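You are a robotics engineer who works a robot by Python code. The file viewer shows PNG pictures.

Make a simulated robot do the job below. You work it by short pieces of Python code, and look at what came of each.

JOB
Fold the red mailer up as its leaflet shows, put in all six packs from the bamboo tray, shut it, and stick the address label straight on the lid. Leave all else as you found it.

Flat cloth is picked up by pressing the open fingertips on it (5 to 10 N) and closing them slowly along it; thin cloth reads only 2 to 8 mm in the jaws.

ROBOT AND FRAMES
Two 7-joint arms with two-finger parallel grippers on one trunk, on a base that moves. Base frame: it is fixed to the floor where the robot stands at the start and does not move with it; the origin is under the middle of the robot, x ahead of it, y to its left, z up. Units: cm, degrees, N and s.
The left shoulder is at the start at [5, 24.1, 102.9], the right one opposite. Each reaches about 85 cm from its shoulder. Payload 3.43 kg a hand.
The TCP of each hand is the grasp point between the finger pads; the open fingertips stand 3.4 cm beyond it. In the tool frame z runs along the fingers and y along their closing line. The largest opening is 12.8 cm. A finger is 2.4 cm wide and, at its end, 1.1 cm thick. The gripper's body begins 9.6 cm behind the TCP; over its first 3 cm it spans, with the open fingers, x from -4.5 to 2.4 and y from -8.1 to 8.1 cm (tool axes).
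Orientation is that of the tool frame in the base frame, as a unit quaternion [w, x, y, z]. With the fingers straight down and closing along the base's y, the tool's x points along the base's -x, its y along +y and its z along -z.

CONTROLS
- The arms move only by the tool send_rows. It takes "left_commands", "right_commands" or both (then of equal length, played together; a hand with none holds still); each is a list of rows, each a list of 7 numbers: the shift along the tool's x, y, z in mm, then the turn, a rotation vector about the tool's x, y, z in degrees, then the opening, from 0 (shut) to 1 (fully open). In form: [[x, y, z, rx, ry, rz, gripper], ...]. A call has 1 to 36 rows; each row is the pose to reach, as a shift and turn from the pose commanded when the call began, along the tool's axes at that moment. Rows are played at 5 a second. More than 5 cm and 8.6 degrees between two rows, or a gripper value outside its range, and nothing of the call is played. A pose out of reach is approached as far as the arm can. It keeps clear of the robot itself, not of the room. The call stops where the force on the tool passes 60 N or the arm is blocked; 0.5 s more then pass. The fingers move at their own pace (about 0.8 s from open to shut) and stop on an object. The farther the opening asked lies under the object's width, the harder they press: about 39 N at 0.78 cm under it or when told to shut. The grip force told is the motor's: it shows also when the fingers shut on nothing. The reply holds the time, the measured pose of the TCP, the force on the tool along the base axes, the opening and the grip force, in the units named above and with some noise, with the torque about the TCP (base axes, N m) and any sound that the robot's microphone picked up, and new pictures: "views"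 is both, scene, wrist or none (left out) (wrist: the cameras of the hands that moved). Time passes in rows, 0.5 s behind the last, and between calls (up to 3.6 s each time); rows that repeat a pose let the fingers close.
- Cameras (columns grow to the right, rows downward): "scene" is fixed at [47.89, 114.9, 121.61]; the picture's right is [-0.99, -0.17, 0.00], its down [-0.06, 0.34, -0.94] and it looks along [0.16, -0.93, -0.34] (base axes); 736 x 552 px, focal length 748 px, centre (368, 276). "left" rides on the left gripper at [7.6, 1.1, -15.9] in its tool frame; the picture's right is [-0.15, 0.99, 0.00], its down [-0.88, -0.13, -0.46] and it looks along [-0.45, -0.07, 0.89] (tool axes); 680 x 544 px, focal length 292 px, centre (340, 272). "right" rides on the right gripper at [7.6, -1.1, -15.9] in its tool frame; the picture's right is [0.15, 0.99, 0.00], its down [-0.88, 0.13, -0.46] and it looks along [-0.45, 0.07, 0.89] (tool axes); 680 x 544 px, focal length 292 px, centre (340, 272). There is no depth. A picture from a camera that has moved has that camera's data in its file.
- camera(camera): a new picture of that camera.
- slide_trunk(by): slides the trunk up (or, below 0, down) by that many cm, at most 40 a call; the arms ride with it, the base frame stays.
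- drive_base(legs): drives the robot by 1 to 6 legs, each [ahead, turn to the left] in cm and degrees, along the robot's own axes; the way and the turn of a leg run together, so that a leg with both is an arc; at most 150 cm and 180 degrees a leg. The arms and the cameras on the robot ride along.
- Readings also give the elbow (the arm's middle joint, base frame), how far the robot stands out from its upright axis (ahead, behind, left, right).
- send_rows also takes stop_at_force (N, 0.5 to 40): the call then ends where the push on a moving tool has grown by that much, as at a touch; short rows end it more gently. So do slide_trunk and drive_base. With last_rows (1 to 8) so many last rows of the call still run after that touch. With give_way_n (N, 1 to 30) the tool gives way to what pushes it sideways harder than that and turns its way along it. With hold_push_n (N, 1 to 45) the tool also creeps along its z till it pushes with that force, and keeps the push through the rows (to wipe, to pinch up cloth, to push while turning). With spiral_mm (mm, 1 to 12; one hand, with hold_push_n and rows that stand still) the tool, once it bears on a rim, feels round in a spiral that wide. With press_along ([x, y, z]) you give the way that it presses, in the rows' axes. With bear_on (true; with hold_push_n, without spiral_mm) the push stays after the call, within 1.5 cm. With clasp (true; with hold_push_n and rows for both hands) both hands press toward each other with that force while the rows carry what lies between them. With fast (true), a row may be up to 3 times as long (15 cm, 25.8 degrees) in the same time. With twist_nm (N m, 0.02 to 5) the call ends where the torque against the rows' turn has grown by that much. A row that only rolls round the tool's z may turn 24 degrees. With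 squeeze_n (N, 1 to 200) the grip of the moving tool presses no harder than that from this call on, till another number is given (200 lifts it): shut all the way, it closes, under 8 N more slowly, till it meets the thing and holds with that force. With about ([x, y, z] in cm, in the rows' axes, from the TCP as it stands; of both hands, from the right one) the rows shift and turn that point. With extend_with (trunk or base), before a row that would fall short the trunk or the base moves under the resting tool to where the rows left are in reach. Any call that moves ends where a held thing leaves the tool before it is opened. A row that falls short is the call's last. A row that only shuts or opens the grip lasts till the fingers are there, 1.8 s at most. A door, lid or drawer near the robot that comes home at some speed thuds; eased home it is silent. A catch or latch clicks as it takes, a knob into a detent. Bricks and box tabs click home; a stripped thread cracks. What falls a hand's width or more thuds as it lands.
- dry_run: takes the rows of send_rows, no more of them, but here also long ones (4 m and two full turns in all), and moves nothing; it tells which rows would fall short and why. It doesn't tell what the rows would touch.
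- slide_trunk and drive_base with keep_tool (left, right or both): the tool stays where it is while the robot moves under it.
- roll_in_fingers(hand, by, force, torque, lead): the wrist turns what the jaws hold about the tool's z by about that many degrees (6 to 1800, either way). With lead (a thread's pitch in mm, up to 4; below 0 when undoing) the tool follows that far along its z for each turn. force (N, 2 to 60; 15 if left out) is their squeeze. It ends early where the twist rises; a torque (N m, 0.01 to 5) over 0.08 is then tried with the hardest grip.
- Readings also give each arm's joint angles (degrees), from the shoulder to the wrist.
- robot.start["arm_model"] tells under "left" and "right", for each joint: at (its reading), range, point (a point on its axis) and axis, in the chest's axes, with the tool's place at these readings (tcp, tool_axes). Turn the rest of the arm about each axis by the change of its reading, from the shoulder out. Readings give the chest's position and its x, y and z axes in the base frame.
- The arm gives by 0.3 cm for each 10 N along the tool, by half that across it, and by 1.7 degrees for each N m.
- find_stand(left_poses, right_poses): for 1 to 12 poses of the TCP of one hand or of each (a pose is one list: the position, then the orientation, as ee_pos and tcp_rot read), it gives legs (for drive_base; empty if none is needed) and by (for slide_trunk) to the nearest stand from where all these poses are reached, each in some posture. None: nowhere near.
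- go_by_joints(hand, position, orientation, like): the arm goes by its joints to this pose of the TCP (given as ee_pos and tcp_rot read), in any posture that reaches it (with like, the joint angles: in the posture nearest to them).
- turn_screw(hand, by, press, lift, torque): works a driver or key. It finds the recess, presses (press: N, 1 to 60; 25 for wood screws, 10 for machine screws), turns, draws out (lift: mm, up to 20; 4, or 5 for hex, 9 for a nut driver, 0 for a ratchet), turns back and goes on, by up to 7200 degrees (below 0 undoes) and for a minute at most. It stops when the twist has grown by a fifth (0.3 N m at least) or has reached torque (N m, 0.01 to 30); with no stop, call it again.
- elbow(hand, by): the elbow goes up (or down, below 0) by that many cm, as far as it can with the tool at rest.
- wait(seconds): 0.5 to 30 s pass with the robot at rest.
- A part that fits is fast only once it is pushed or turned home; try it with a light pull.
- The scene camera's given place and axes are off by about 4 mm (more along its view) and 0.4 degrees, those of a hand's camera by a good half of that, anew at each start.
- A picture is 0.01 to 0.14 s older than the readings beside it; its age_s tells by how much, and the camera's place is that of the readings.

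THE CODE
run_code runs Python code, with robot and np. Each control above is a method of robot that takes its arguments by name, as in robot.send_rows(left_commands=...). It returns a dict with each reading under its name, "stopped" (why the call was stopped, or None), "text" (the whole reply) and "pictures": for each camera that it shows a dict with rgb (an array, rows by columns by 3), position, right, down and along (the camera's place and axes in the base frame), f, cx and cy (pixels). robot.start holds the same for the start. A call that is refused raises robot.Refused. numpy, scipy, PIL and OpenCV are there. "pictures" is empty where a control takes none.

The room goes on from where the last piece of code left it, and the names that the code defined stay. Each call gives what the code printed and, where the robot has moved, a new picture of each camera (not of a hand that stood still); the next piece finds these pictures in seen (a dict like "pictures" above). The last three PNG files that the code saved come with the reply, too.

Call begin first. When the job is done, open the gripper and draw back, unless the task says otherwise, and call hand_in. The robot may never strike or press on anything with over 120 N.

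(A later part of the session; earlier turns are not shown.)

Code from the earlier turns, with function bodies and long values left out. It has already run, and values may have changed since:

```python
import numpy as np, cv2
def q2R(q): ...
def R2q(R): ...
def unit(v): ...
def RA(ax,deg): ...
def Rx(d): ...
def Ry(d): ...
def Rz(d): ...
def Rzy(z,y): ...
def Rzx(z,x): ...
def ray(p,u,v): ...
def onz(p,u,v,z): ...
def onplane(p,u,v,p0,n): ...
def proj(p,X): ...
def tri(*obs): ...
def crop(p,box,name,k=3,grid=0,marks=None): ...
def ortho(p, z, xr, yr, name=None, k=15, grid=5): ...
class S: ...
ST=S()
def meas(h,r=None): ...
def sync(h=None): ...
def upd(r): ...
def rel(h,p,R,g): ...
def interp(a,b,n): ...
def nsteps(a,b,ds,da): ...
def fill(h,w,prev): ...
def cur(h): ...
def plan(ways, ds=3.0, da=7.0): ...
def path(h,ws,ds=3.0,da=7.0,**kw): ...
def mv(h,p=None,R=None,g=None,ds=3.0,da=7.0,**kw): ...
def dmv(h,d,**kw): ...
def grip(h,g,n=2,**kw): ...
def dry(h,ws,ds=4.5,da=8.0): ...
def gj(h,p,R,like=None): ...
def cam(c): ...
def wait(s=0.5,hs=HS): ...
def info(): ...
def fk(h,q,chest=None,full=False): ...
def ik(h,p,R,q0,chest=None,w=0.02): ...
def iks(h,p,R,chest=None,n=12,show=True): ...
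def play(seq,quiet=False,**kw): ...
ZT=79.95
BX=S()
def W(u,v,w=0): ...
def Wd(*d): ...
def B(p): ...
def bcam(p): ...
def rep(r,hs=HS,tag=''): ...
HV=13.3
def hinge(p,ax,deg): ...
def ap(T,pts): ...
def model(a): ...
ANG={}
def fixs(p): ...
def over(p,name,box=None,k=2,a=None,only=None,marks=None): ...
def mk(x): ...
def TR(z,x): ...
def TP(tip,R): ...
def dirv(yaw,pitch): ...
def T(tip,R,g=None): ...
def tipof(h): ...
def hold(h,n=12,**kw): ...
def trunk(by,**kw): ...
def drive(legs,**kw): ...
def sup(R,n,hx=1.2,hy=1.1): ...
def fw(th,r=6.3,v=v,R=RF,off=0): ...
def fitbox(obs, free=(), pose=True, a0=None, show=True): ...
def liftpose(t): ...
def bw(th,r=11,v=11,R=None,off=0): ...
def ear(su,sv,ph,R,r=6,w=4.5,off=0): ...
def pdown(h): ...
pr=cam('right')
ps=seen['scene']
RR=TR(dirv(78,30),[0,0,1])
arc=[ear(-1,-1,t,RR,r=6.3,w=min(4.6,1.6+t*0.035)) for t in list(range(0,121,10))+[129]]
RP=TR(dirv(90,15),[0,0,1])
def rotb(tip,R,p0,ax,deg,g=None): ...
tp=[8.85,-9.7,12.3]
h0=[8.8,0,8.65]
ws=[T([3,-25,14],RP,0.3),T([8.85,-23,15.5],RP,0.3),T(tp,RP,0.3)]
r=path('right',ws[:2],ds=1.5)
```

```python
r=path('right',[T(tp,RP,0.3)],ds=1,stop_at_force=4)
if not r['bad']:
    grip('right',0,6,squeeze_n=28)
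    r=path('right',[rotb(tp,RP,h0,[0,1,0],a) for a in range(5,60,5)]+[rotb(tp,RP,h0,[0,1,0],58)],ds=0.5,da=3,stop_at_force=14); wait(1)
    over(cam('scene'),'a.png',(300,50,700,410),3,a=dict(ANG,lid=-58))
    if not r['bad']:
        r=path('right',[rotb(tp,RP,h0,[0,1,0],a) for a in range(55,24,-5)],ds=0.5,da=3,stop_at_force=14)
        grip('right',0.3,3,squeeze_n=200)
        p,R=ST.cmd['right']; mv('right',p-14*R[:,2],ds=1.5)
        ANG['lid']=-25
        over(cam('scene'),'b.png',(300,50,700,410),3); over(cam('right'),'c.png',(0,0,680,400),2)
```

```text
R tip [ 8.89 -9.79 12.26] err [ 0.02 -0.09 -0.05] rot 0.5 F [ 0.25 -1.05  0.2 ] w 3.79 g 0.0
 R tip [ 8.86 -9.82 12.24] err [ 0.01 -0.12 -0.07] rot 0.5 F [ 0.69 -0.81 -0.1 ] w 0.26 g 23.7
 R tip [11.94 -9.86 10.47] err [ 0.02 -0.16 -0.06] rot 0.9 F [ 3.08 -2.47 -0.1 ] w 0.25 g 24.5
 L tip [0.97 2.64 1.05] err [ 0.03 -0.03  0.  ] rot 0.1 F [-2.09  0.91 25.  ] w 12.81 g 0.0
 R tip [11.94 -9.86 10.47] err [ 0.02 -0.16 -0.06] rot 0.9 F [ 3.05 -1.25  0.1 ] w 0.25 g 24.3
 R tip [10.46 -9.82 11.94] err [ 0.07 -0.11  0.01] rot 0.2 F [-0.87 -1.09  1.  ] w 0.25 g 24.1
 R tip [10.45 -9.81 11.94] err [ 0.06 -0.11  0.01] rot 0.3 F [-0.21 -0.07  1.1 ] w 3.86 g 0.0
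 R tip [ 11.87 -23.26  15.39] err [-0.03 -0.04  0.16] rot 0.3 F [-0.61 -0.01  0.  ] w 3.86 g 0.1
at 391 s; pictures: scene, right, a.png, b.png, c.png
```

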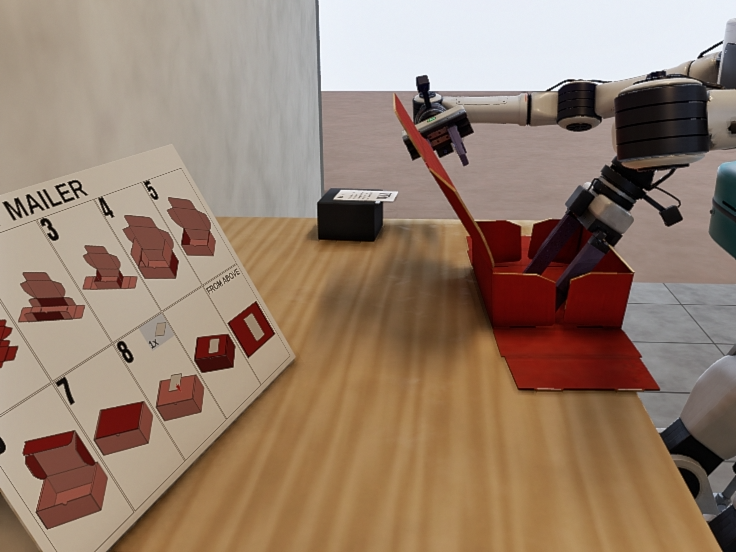

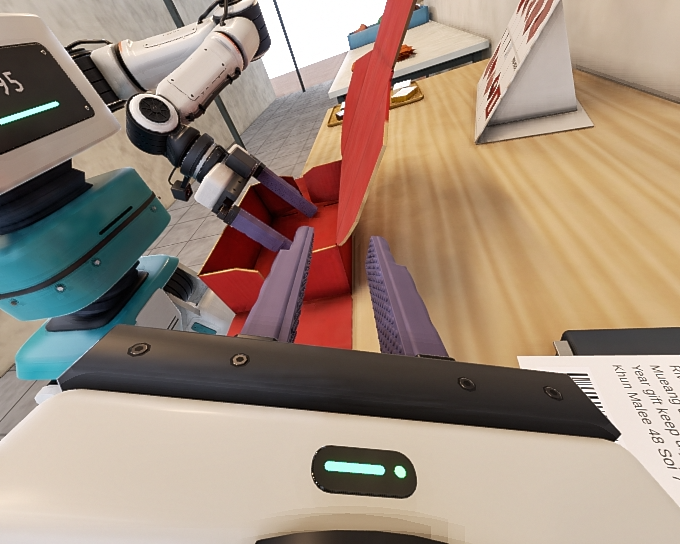

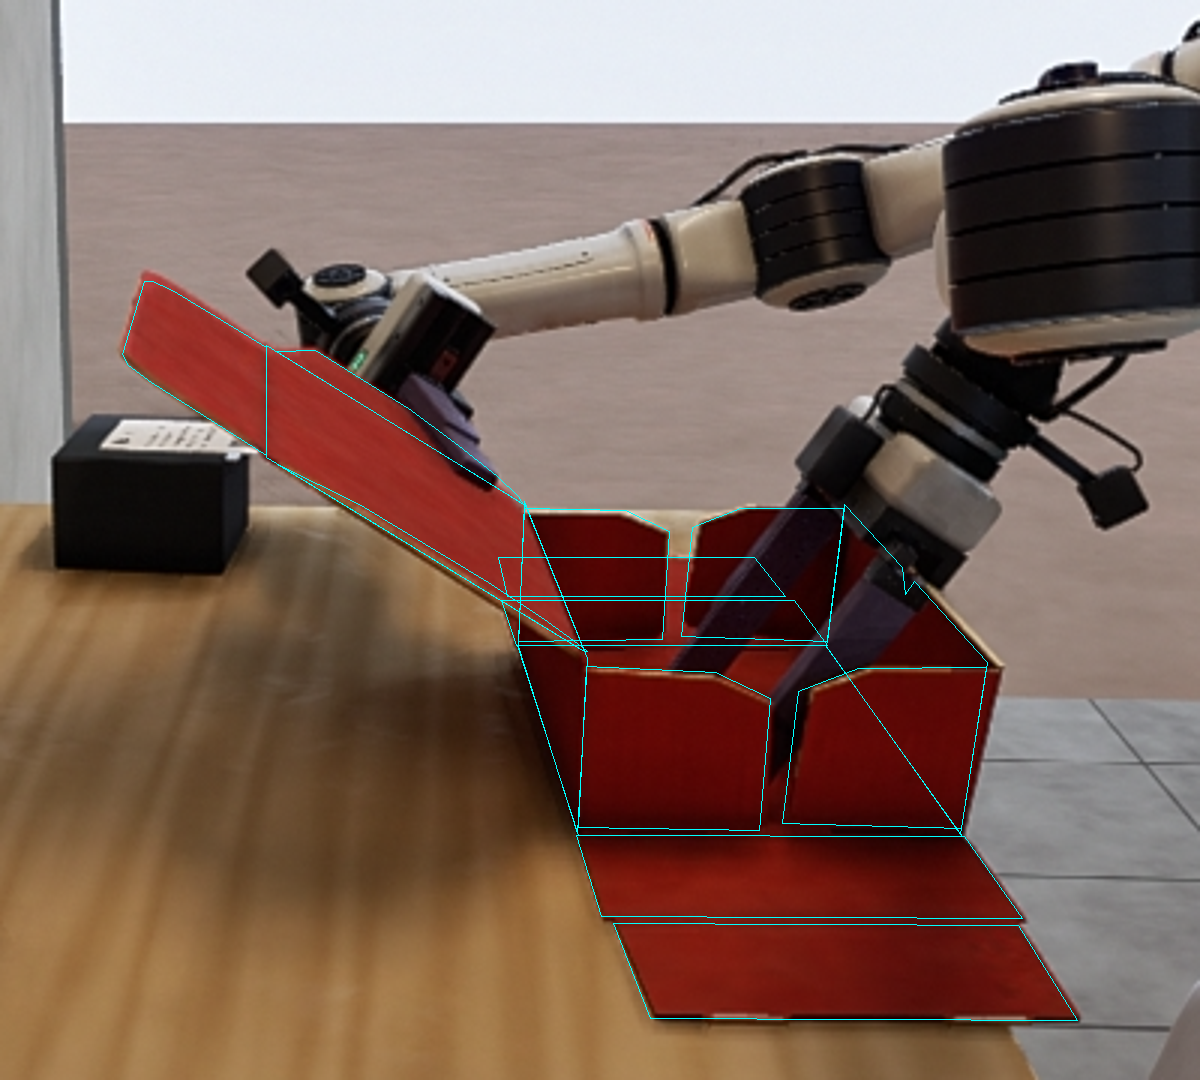

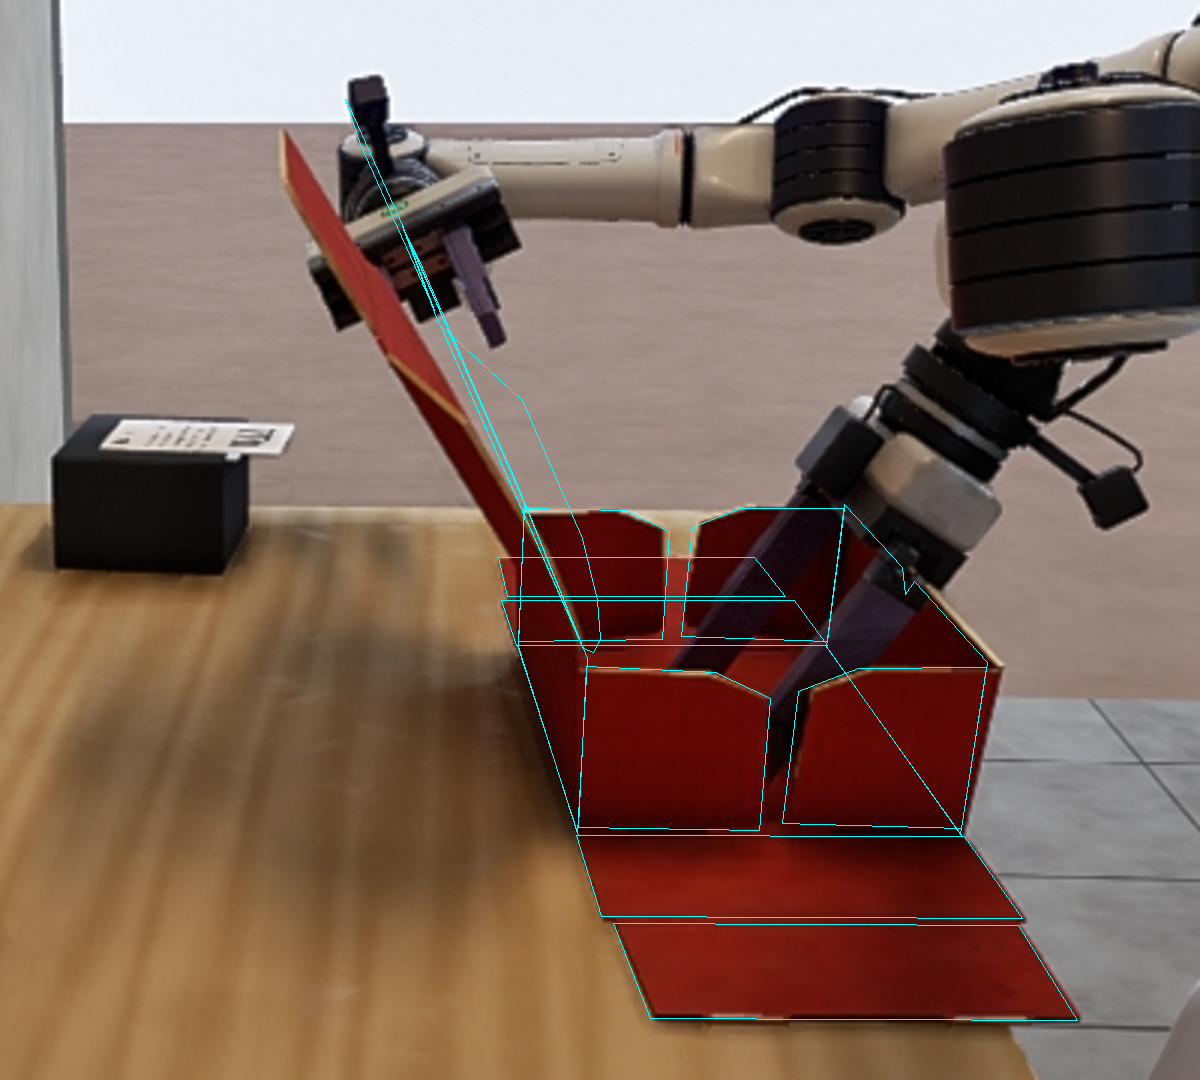

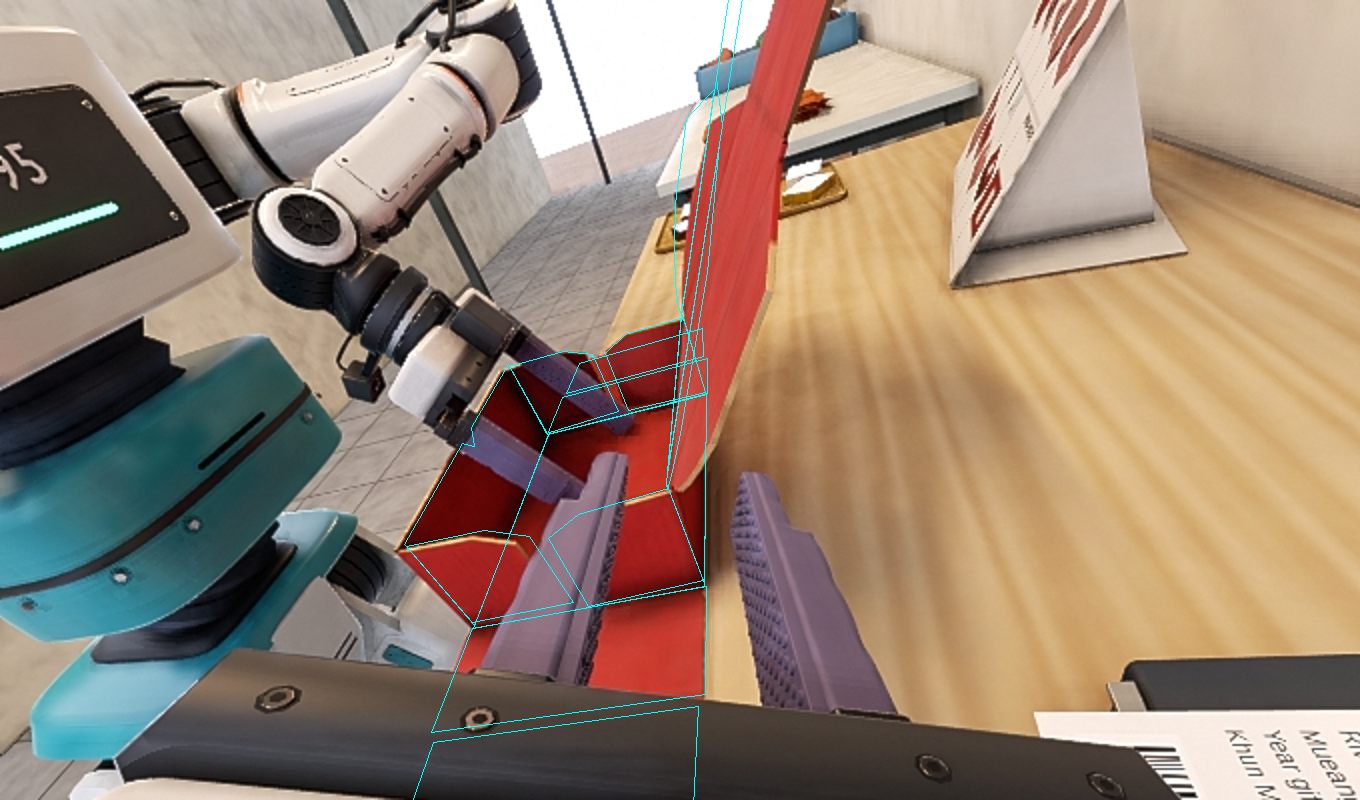

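```python
ANG.update(lid=-32,b=89,f=87)
path('right',[T([0,-30,14],TR(dirv(75,30),[0,0,1]),0)])
sync('left'); dmv('left',[0,0,2.5],ds=0.7); sync('left')
RH=TR(dirv(0,58),[-1,0,0])
path('left',[T([1.5,3,2.8],RH,0.68),T([1.5,5,2.8],RH,0.68)],ds=0.7)
drive([[-8,0]],keep_tool='both'); trunk(6,keep_tool='both')
r=path('left',[T([1.5,5,0.3],RH)],ds=0.3,stop_at_force=4)
t0=tipof('left'); print(t0)
BX.o=np.array([38.3,5.8,ZT]); BX.yaw=4.2
RH=TR(dirv(0,58),[-1,0,0])
hold('left',8,press_along=pdown('left'))
r=path('left',[T(t0,RH)],ds=0.25,da=0.4,hold_push_n=10,press_along=pdown('left'))
sync('left'); dmv('left',[0,0,2],ds=0.7); sync('left'); info()
pr=cam('right');ps=cam('scene')
over(pr,'b.png',(0,0,680,400),2); over(ps,'c.png',(330,50,736,410),3)
```

```text
R tip [ -0.21 -29.98  13.92] err [-0.24 -0.01 -0.08] rot 0.4 F [ 0.9  -0.74 -0.5 ] w 0.0 g 30.2
 L tip [1.09 2.79 2.15] err [ 0.14  0.17 -1.37] rot 1.2 F [-0.54 -0.23  0.3 ] w 12.81 g 0.1
 L tip [1.47 4.97 2.86] err [-0.02 -0.03  0.07] rot 0.3 F [-0.48  0.88 -0.7 ] w 8.66 g 0.2
 L tip [1.61 4.81 2.76] err [ 0.13 -0.17 -0.04] rot 0.1 F [0.78 0.49 0.3 ] w 8.66 g 0.1
 R tip [ -0.07 -30.17  13.7 ] err [-0.05 -0.18 -0.3 ] rot 0.2 F [ 0.2  -0.03 -0.3 ] w 0.0 g 30.3
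[-7.89, -0.46, 4.9]
 L tip [1.6  4.83 2.74] err [-0.01  0.02 -0.02] rot 0.0 F [0.14 0.28 0.3 ] w 8.66 g 0.1
 R tip [  0.05 -30.12  13.79] err [0.11 0.07 0.09] rot 0.1 F [ 0.68 -0.91  0.7 ] w 0.0 g 30.2
 L tip [1.35 4.92 0.97] err [-0.14 -0.1   0.67] rot 0.0 F [-0.65  1.1   0.7 ] w 8.66 g 0.1
   !! stopped in row 9 (left hand): the force on the tool changed by as much as was asked; the commanded pose now lies on the row's line, as far along as the tool got
[1.35 4.92 0.97]
 L tip [3.31 4.6  0.95] err [-0.01  0.02 -0.02] rot 0.3 F [-1.29 -1.21  7.9 ] w 8.64 g 0.1
 L tip [1.83 4.97 0.95] err [ 0.42  0.07 -0.05] rot 1.0 F [ 3.62 -1.17  9.1 ] w 8.64 g 0.0
 L tip [1.55 5.06 2.36] err [-0.22  0.08 -0.55] rot 1.3 F [ 0.37  0.88 -0.5 ] w 8.67 g 0.1
clock 406.8
left_joint angles [86.3, 25.9, -109.7, 116.5, -135.6, 76.4, -78.6]
left_elbow [22.33, 38.08, 114.64]
right_joint angles [46.7, 67.1, -48.4, 77.9, 134.3, -73.7, 96.5]
right_elbow [12.08, -51.19, 109.28]
trunk travel left (down, up) [-34.4, 5.7]
robot x, y, heading [-7.91, -0.46, 4.9]
chest position [-7.89, -0.34, 117.3]
stands out [54.8, 28.0, 42.4, 58.4]
at 407 s; pictures: scene, right, left, b.png, c.png
```

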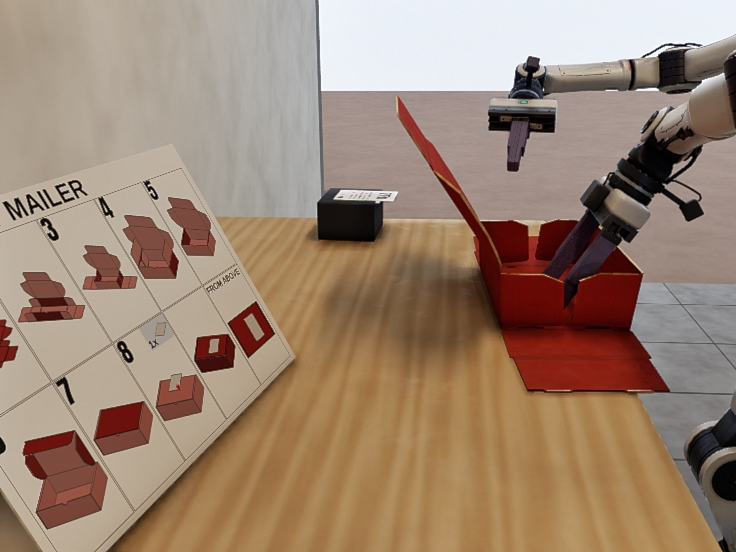

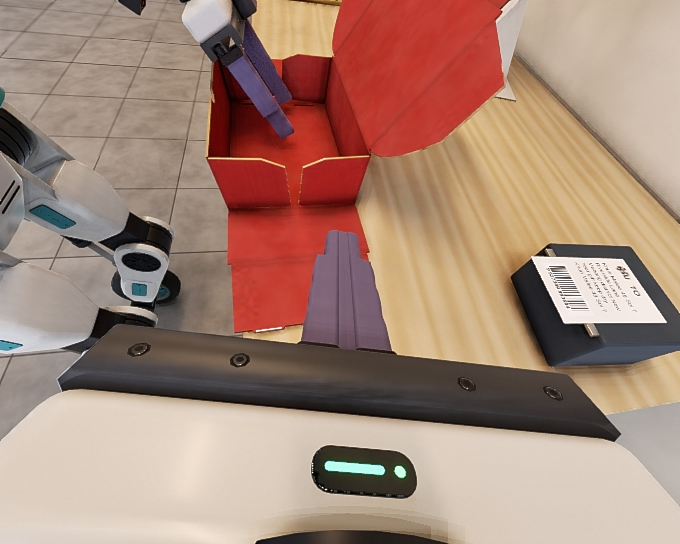

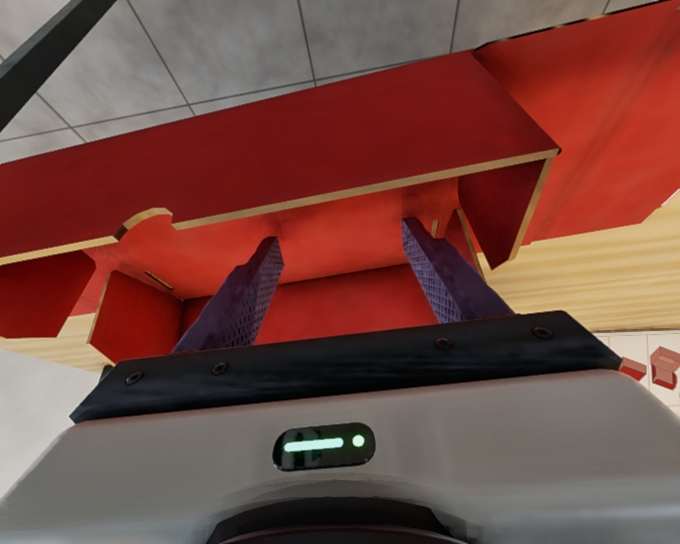

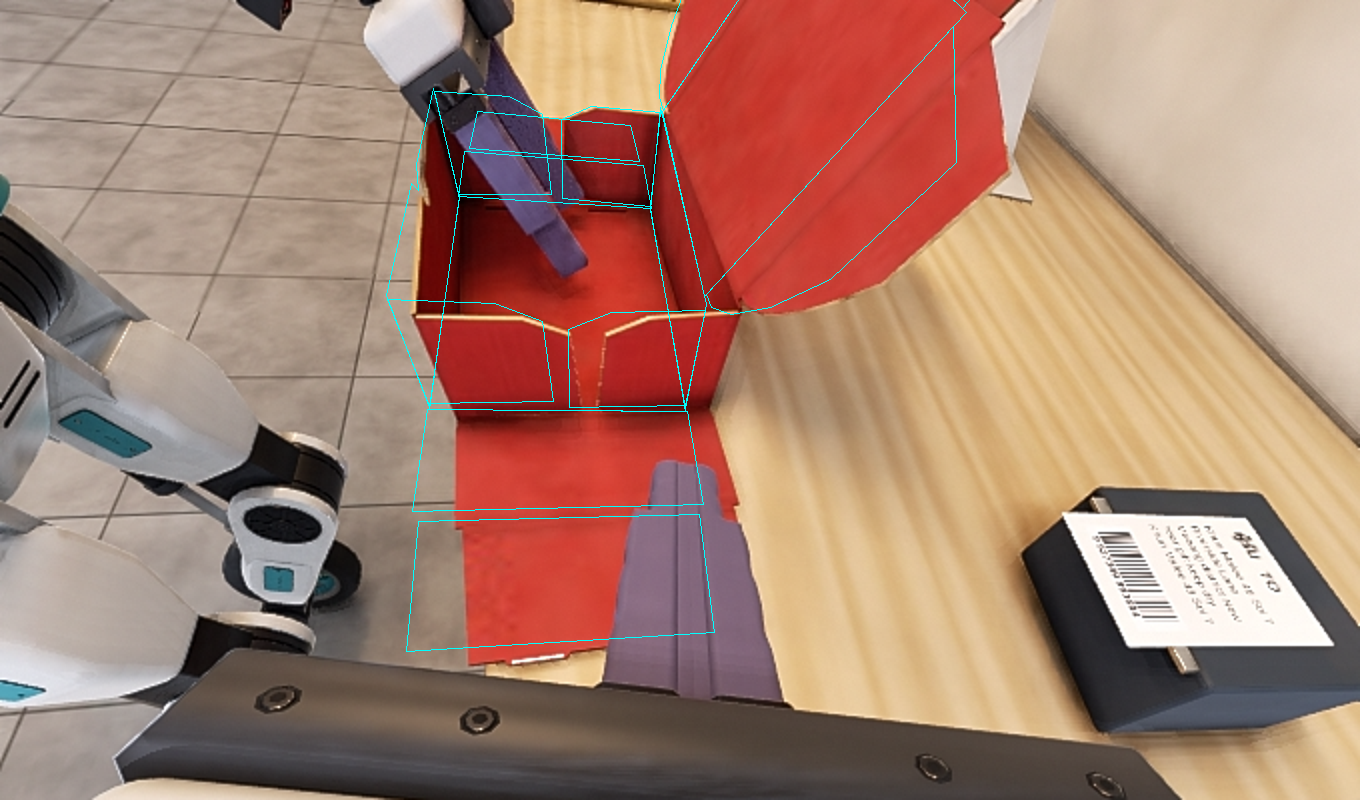

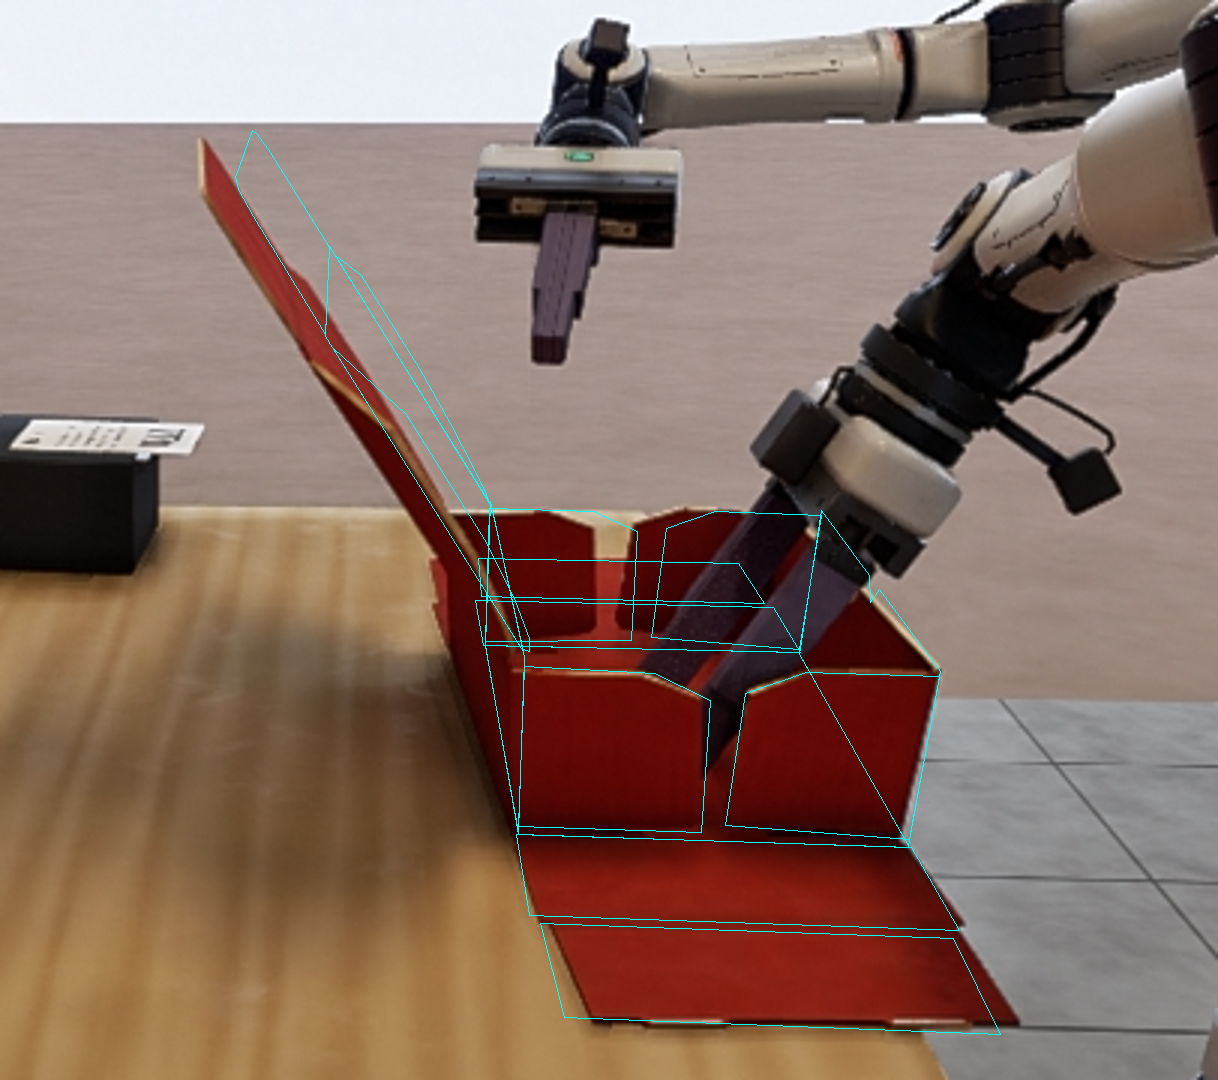

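```python
fitbox([(pr,470/2,665/2,(-8.1,-30.4,.25)),(pr,456/2,530/2,(-8.75,-21.6,.25)),(pr,738/2,517/2,(8.75,-21.6,.25)),(ps,330+592/3,50+1021/3,(8.1,30.4,.25)),(ps,330+1019/3,50+1024/3,(-8.1,30.4,.25))])
EDGE=np.array([33.7,5.3,ZT]); ED=Rz(5.3)@np.array([0,1,0.])
def edge_u(v):
    a=B(EDGE); d=B(EDGE+ED)-a; return a[0]+d[0]*(v-a[1])/d[1]
print([edge_u(v) for v in (-30,-20,0,20)],B(onz(pr,484/2,666/2,ZT)))
RR=TR(dirv(100,30),[0,0,1])
ws=[T([8,-28,12],RR,0),T([12,-23,7],RR),T([11.3,-11.5,1.8],RR),T([7.9,-11.5,1.8],RR),T([10,-12,2],RR),T([10,-24,9],RR),T([0,-30,14],TR(dirv(75,30),[0,0,1]))]
r=path('right',ws[:3],ds=1.5,stop_at_force=4)
if not r['bad']:
    r=path('right',ws[3:4],ds=0.4,stop_at_force=5)
    r=path('right',ws[4:],ds=1.5)
pr=cam('right');ps=cam('scene')
over(pr,'b.png',(0,0,680,400),2); over(ps,'c.png',(330,50,736,410),3)
```

```text
o [39.37  5.17 79.95] yaw 8.02 {} res [-1.4  2.2 -0.3 -1.   1.4 -6.  -0.3 -2.5 -0.2 -2.3]
[np.float64(-7.066819510276767), np.float64(-6.590866242155597), np.float64(-5.638959705913255), np.float64(-4.687053169670913)] [ -7.32 -30.23   0.  ]
 R tip [  6.7  -28.45  12.3 ] err [ -2.4  -17.48  10.5 ] rot 4.5 F [0.24 0.27 0.1 ] w 0.0 g 30.5
   !! right hand out of reach, approached as far as the arm can: row 6 (row 6: the arm is stretched; short by 1.5 cm and 4.0 degrees)
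at 410 s; pictures: scene, right, b.png, c.png
```

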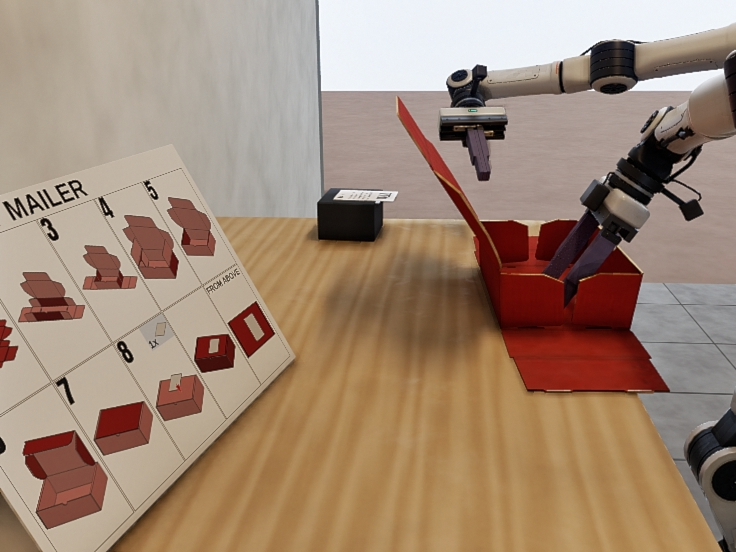

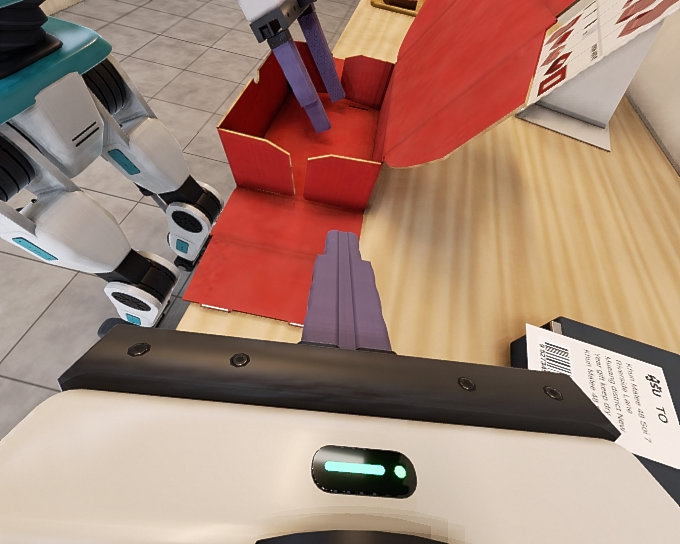

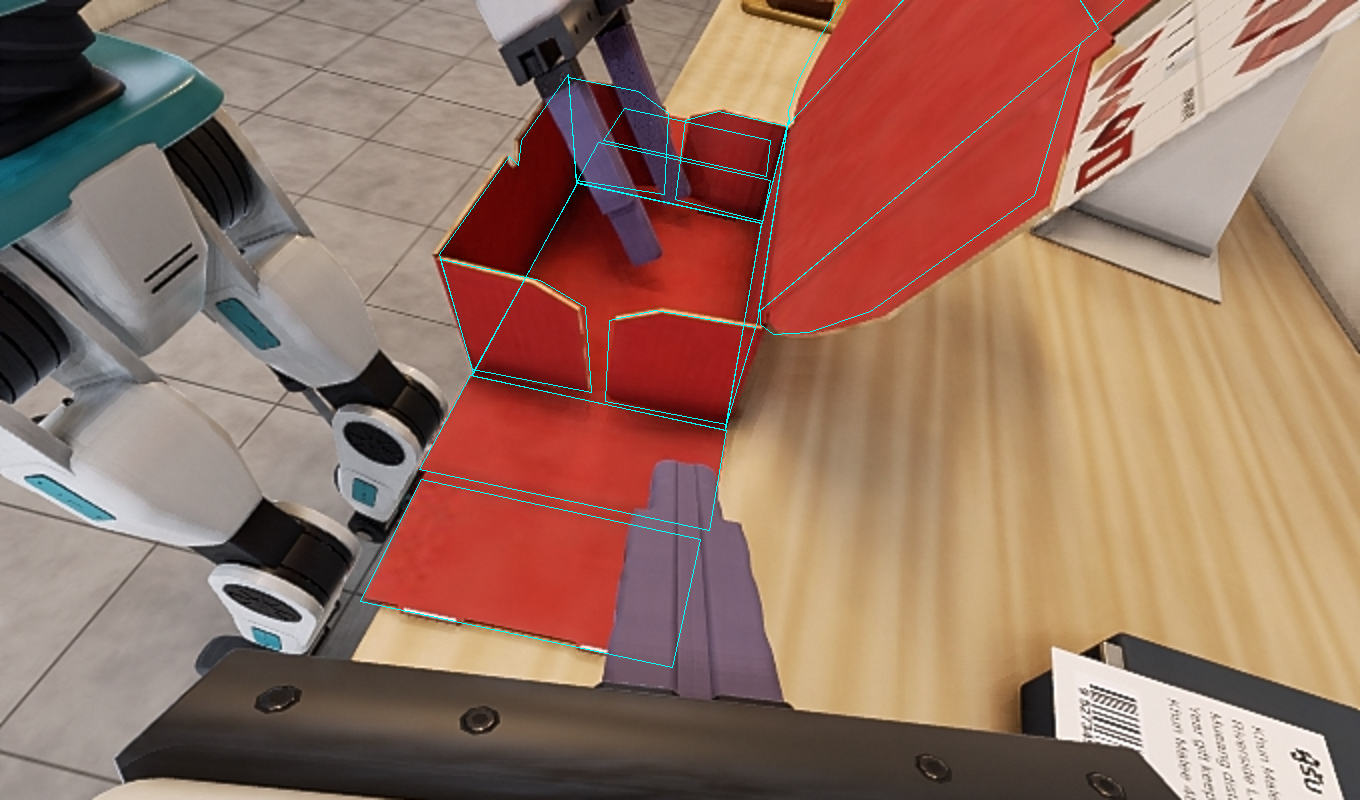

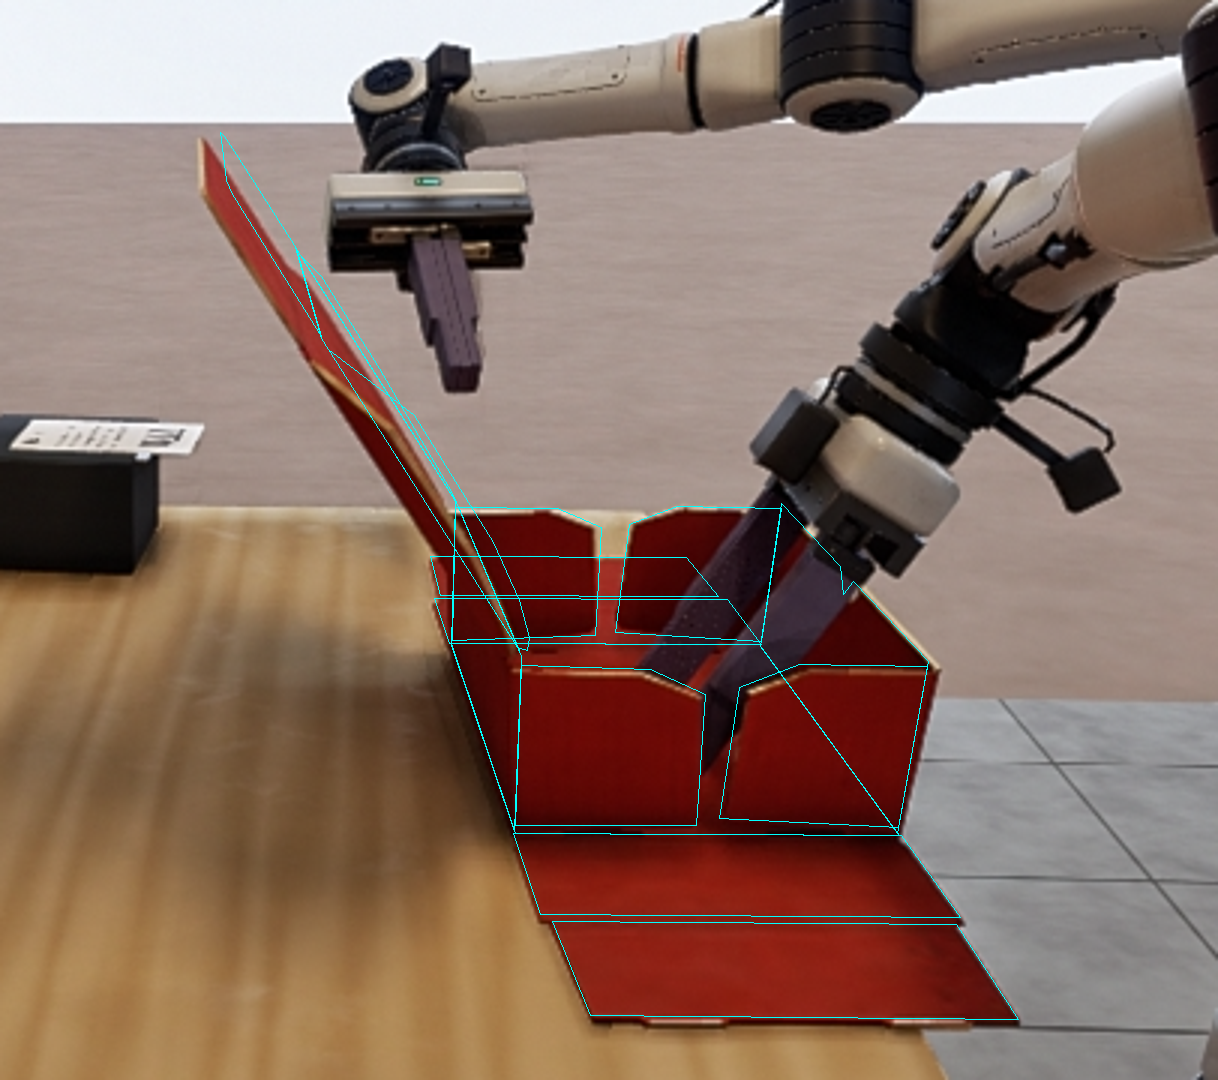

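```python
path('right',[T([0,-29,13],TR(dirv(78,30),[0,0,1]),0)])
RH=TR(dirv(0,58),[-1,0,0])
path('left',[T([1.5,5.3,2.5],RH)],ds=0.7)
r=path('left',[T([1.5,5.3,0.3],RH)],ds=0.3,stop_at_force=4)
hold('left',28,press_along=pdown('left'))
def sw(s,th,R,r=6,u=-6.5,off=0):
    t=np.radians(th); e=np.array([0,s*np.cos(t),np.sin(t)]); n=np.array([0,-s*np.sin(t),np.cos(t)])
    return T(np.array([u,s*HV,0.15])+r*e-(sup(R,n)+0.15+off)*n,R)
RS=TR(dirv(50,25),[0,0,1])
ws=[T([-5,-24,8],RS),T([-11.5,-21,3],RS),T([-11.5,-21,-2.9],RS),T([-8.4,-19.3,-2.9],RS)]
arc=[sw(-1,t,RS,u=-8.4+2*np.clip((t-28)/20,0,1)) for t in range(-10,86,5)]
dry('right',ws+arc[::4]+arc[-1:])
```

```text
R tip [ -0.03 -29.18  12.74] err [-0.01 -0.19 -0.28] rot 0.5 F [ 0.09 -0.11 -0.3 ] w 0.0 g 30.4
 L tip [1.56 5.23 2.43] err [ 0.08 -0.09 -0.06] rot 0.6 F [ 0.24 -0.44 -0.4 ] w 8.67 g 0.0
 L tip [1.35 5.28 1.02] err [-0.14 -0.06  0.72] rot 0.3 F [-0.81  0.01  0.3 ] w 8.67 g 0.1
   !! stopped in row 8 (left hand): the force on the tool changed by as much as was asked; the commanded pose now lies on the row's line, as far along as the tool got
 L tip [1.42 5.23 1.  ] err [ 0.02 -0.03 -0.05] rot 1.1 F [-5.5   7.54 27.7 ] w 8.63 g 0.0
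every row is in reach
at 417 s; pictures: scene, right, left
```

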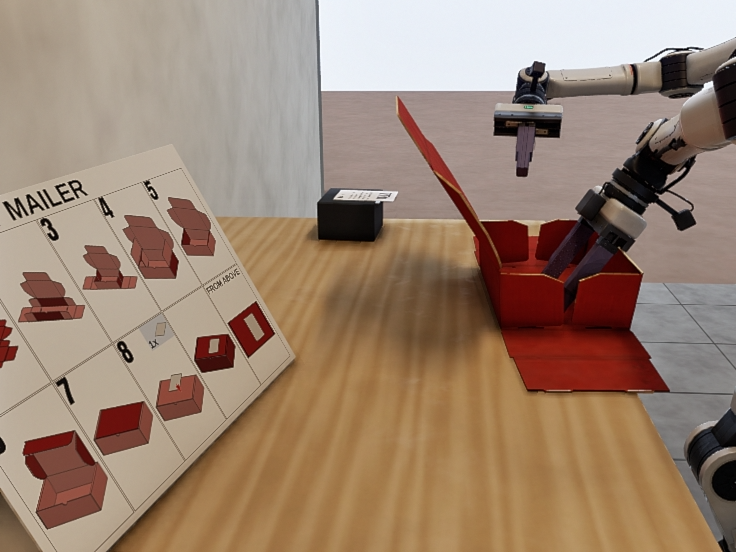

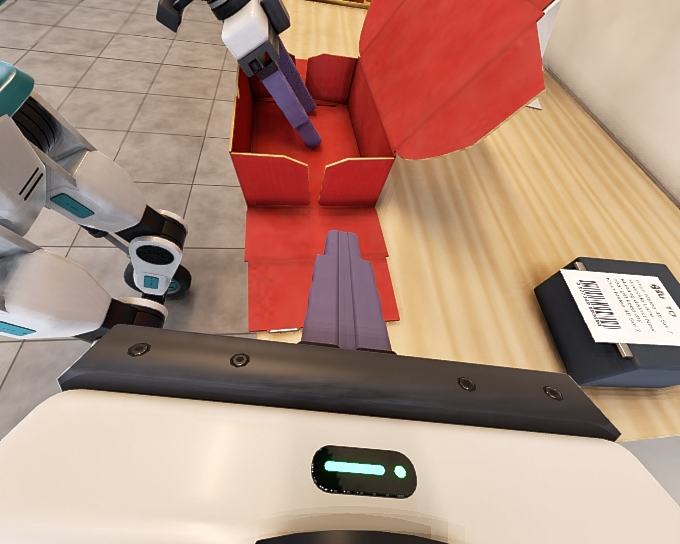

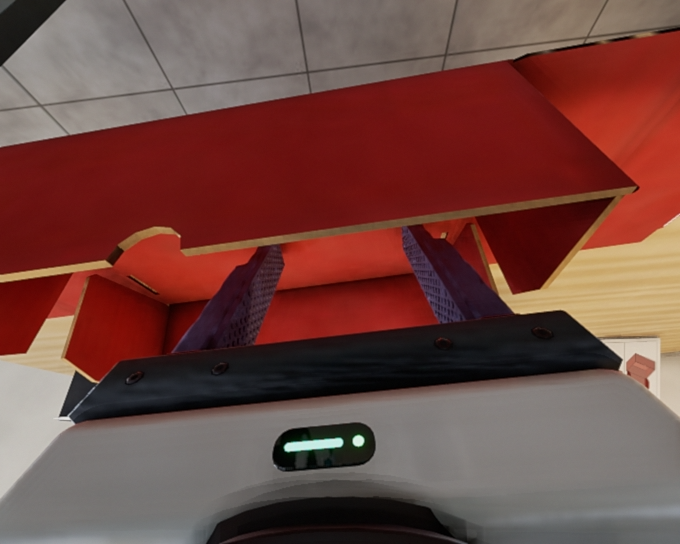

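```python
r=path('right',ws,ds=1.2,stop_at_force=4)
if not r['bad']:
    r=path('right',arc[:11],ds=0.5,stop_at_force=9); wait(1)
    over(cam('right'),'a.png',(0,0,680,400),2,a=dict(ANG,sR=40))
if not r['bad']:
    r=path('right',arc[11:],ds=0.5,stop_at_force=6); wait(1)
    over(cam('right'),'b.png',(0,0,680,400),2,a=dict(ANG,sR=85)); over(cam('scene'),'c.png',(380,80,736,410),3,a=dict(ANG,sR=85))
```

```text
R tip [ -8.43 -19.22  -3.01] err [-0.04  0.06 -0.13] rot 0.4 F [-0.5   0.07 -0.6 ] w 0.0 g 30.3
 R tip [ -7.27 -19.2    2.38] err [-0.03 -0.23 -0.33] rot 0.5 F [-2.16 -1.01 -0.8 ] w 0.0 g 30.5
 L tip [1.65 5.12 0.96] err [ 0.23 -0.09 -0.05] rot 0.7 F [-2.8   2.31 26.5 ] w 8.65 g 0.1
 R tip [ -7.26 -19.19   2.39] err [-0.02 -0.22 -0.32] rot 0.5 F [-1.58 -1.9  -2.  ] w 0.0 g 30.8
 R tip [ -6.46 -15.25   5.79] err [-0.04 -0.11 -0.24] rot 0.5 F [-0.38 -1.97 -1.4 ] w 0.0 g 30.7
 L tip [1.66 5.13 0.96] err [ 0.23 -0.09 -0.05] rot 0.9 F [-2.34  2.05 26.7 ] w 8.65 g 0.0
 R tip [ -6.47 -15.23   5.79] err [-0.04 -0.1  -0.24] rot 0.6 F [-0.07 -1.2  -1.3 ] w 0.0 g 30.7
at 440 s; pictures: scene, right, a.png, b.png, c.png
```

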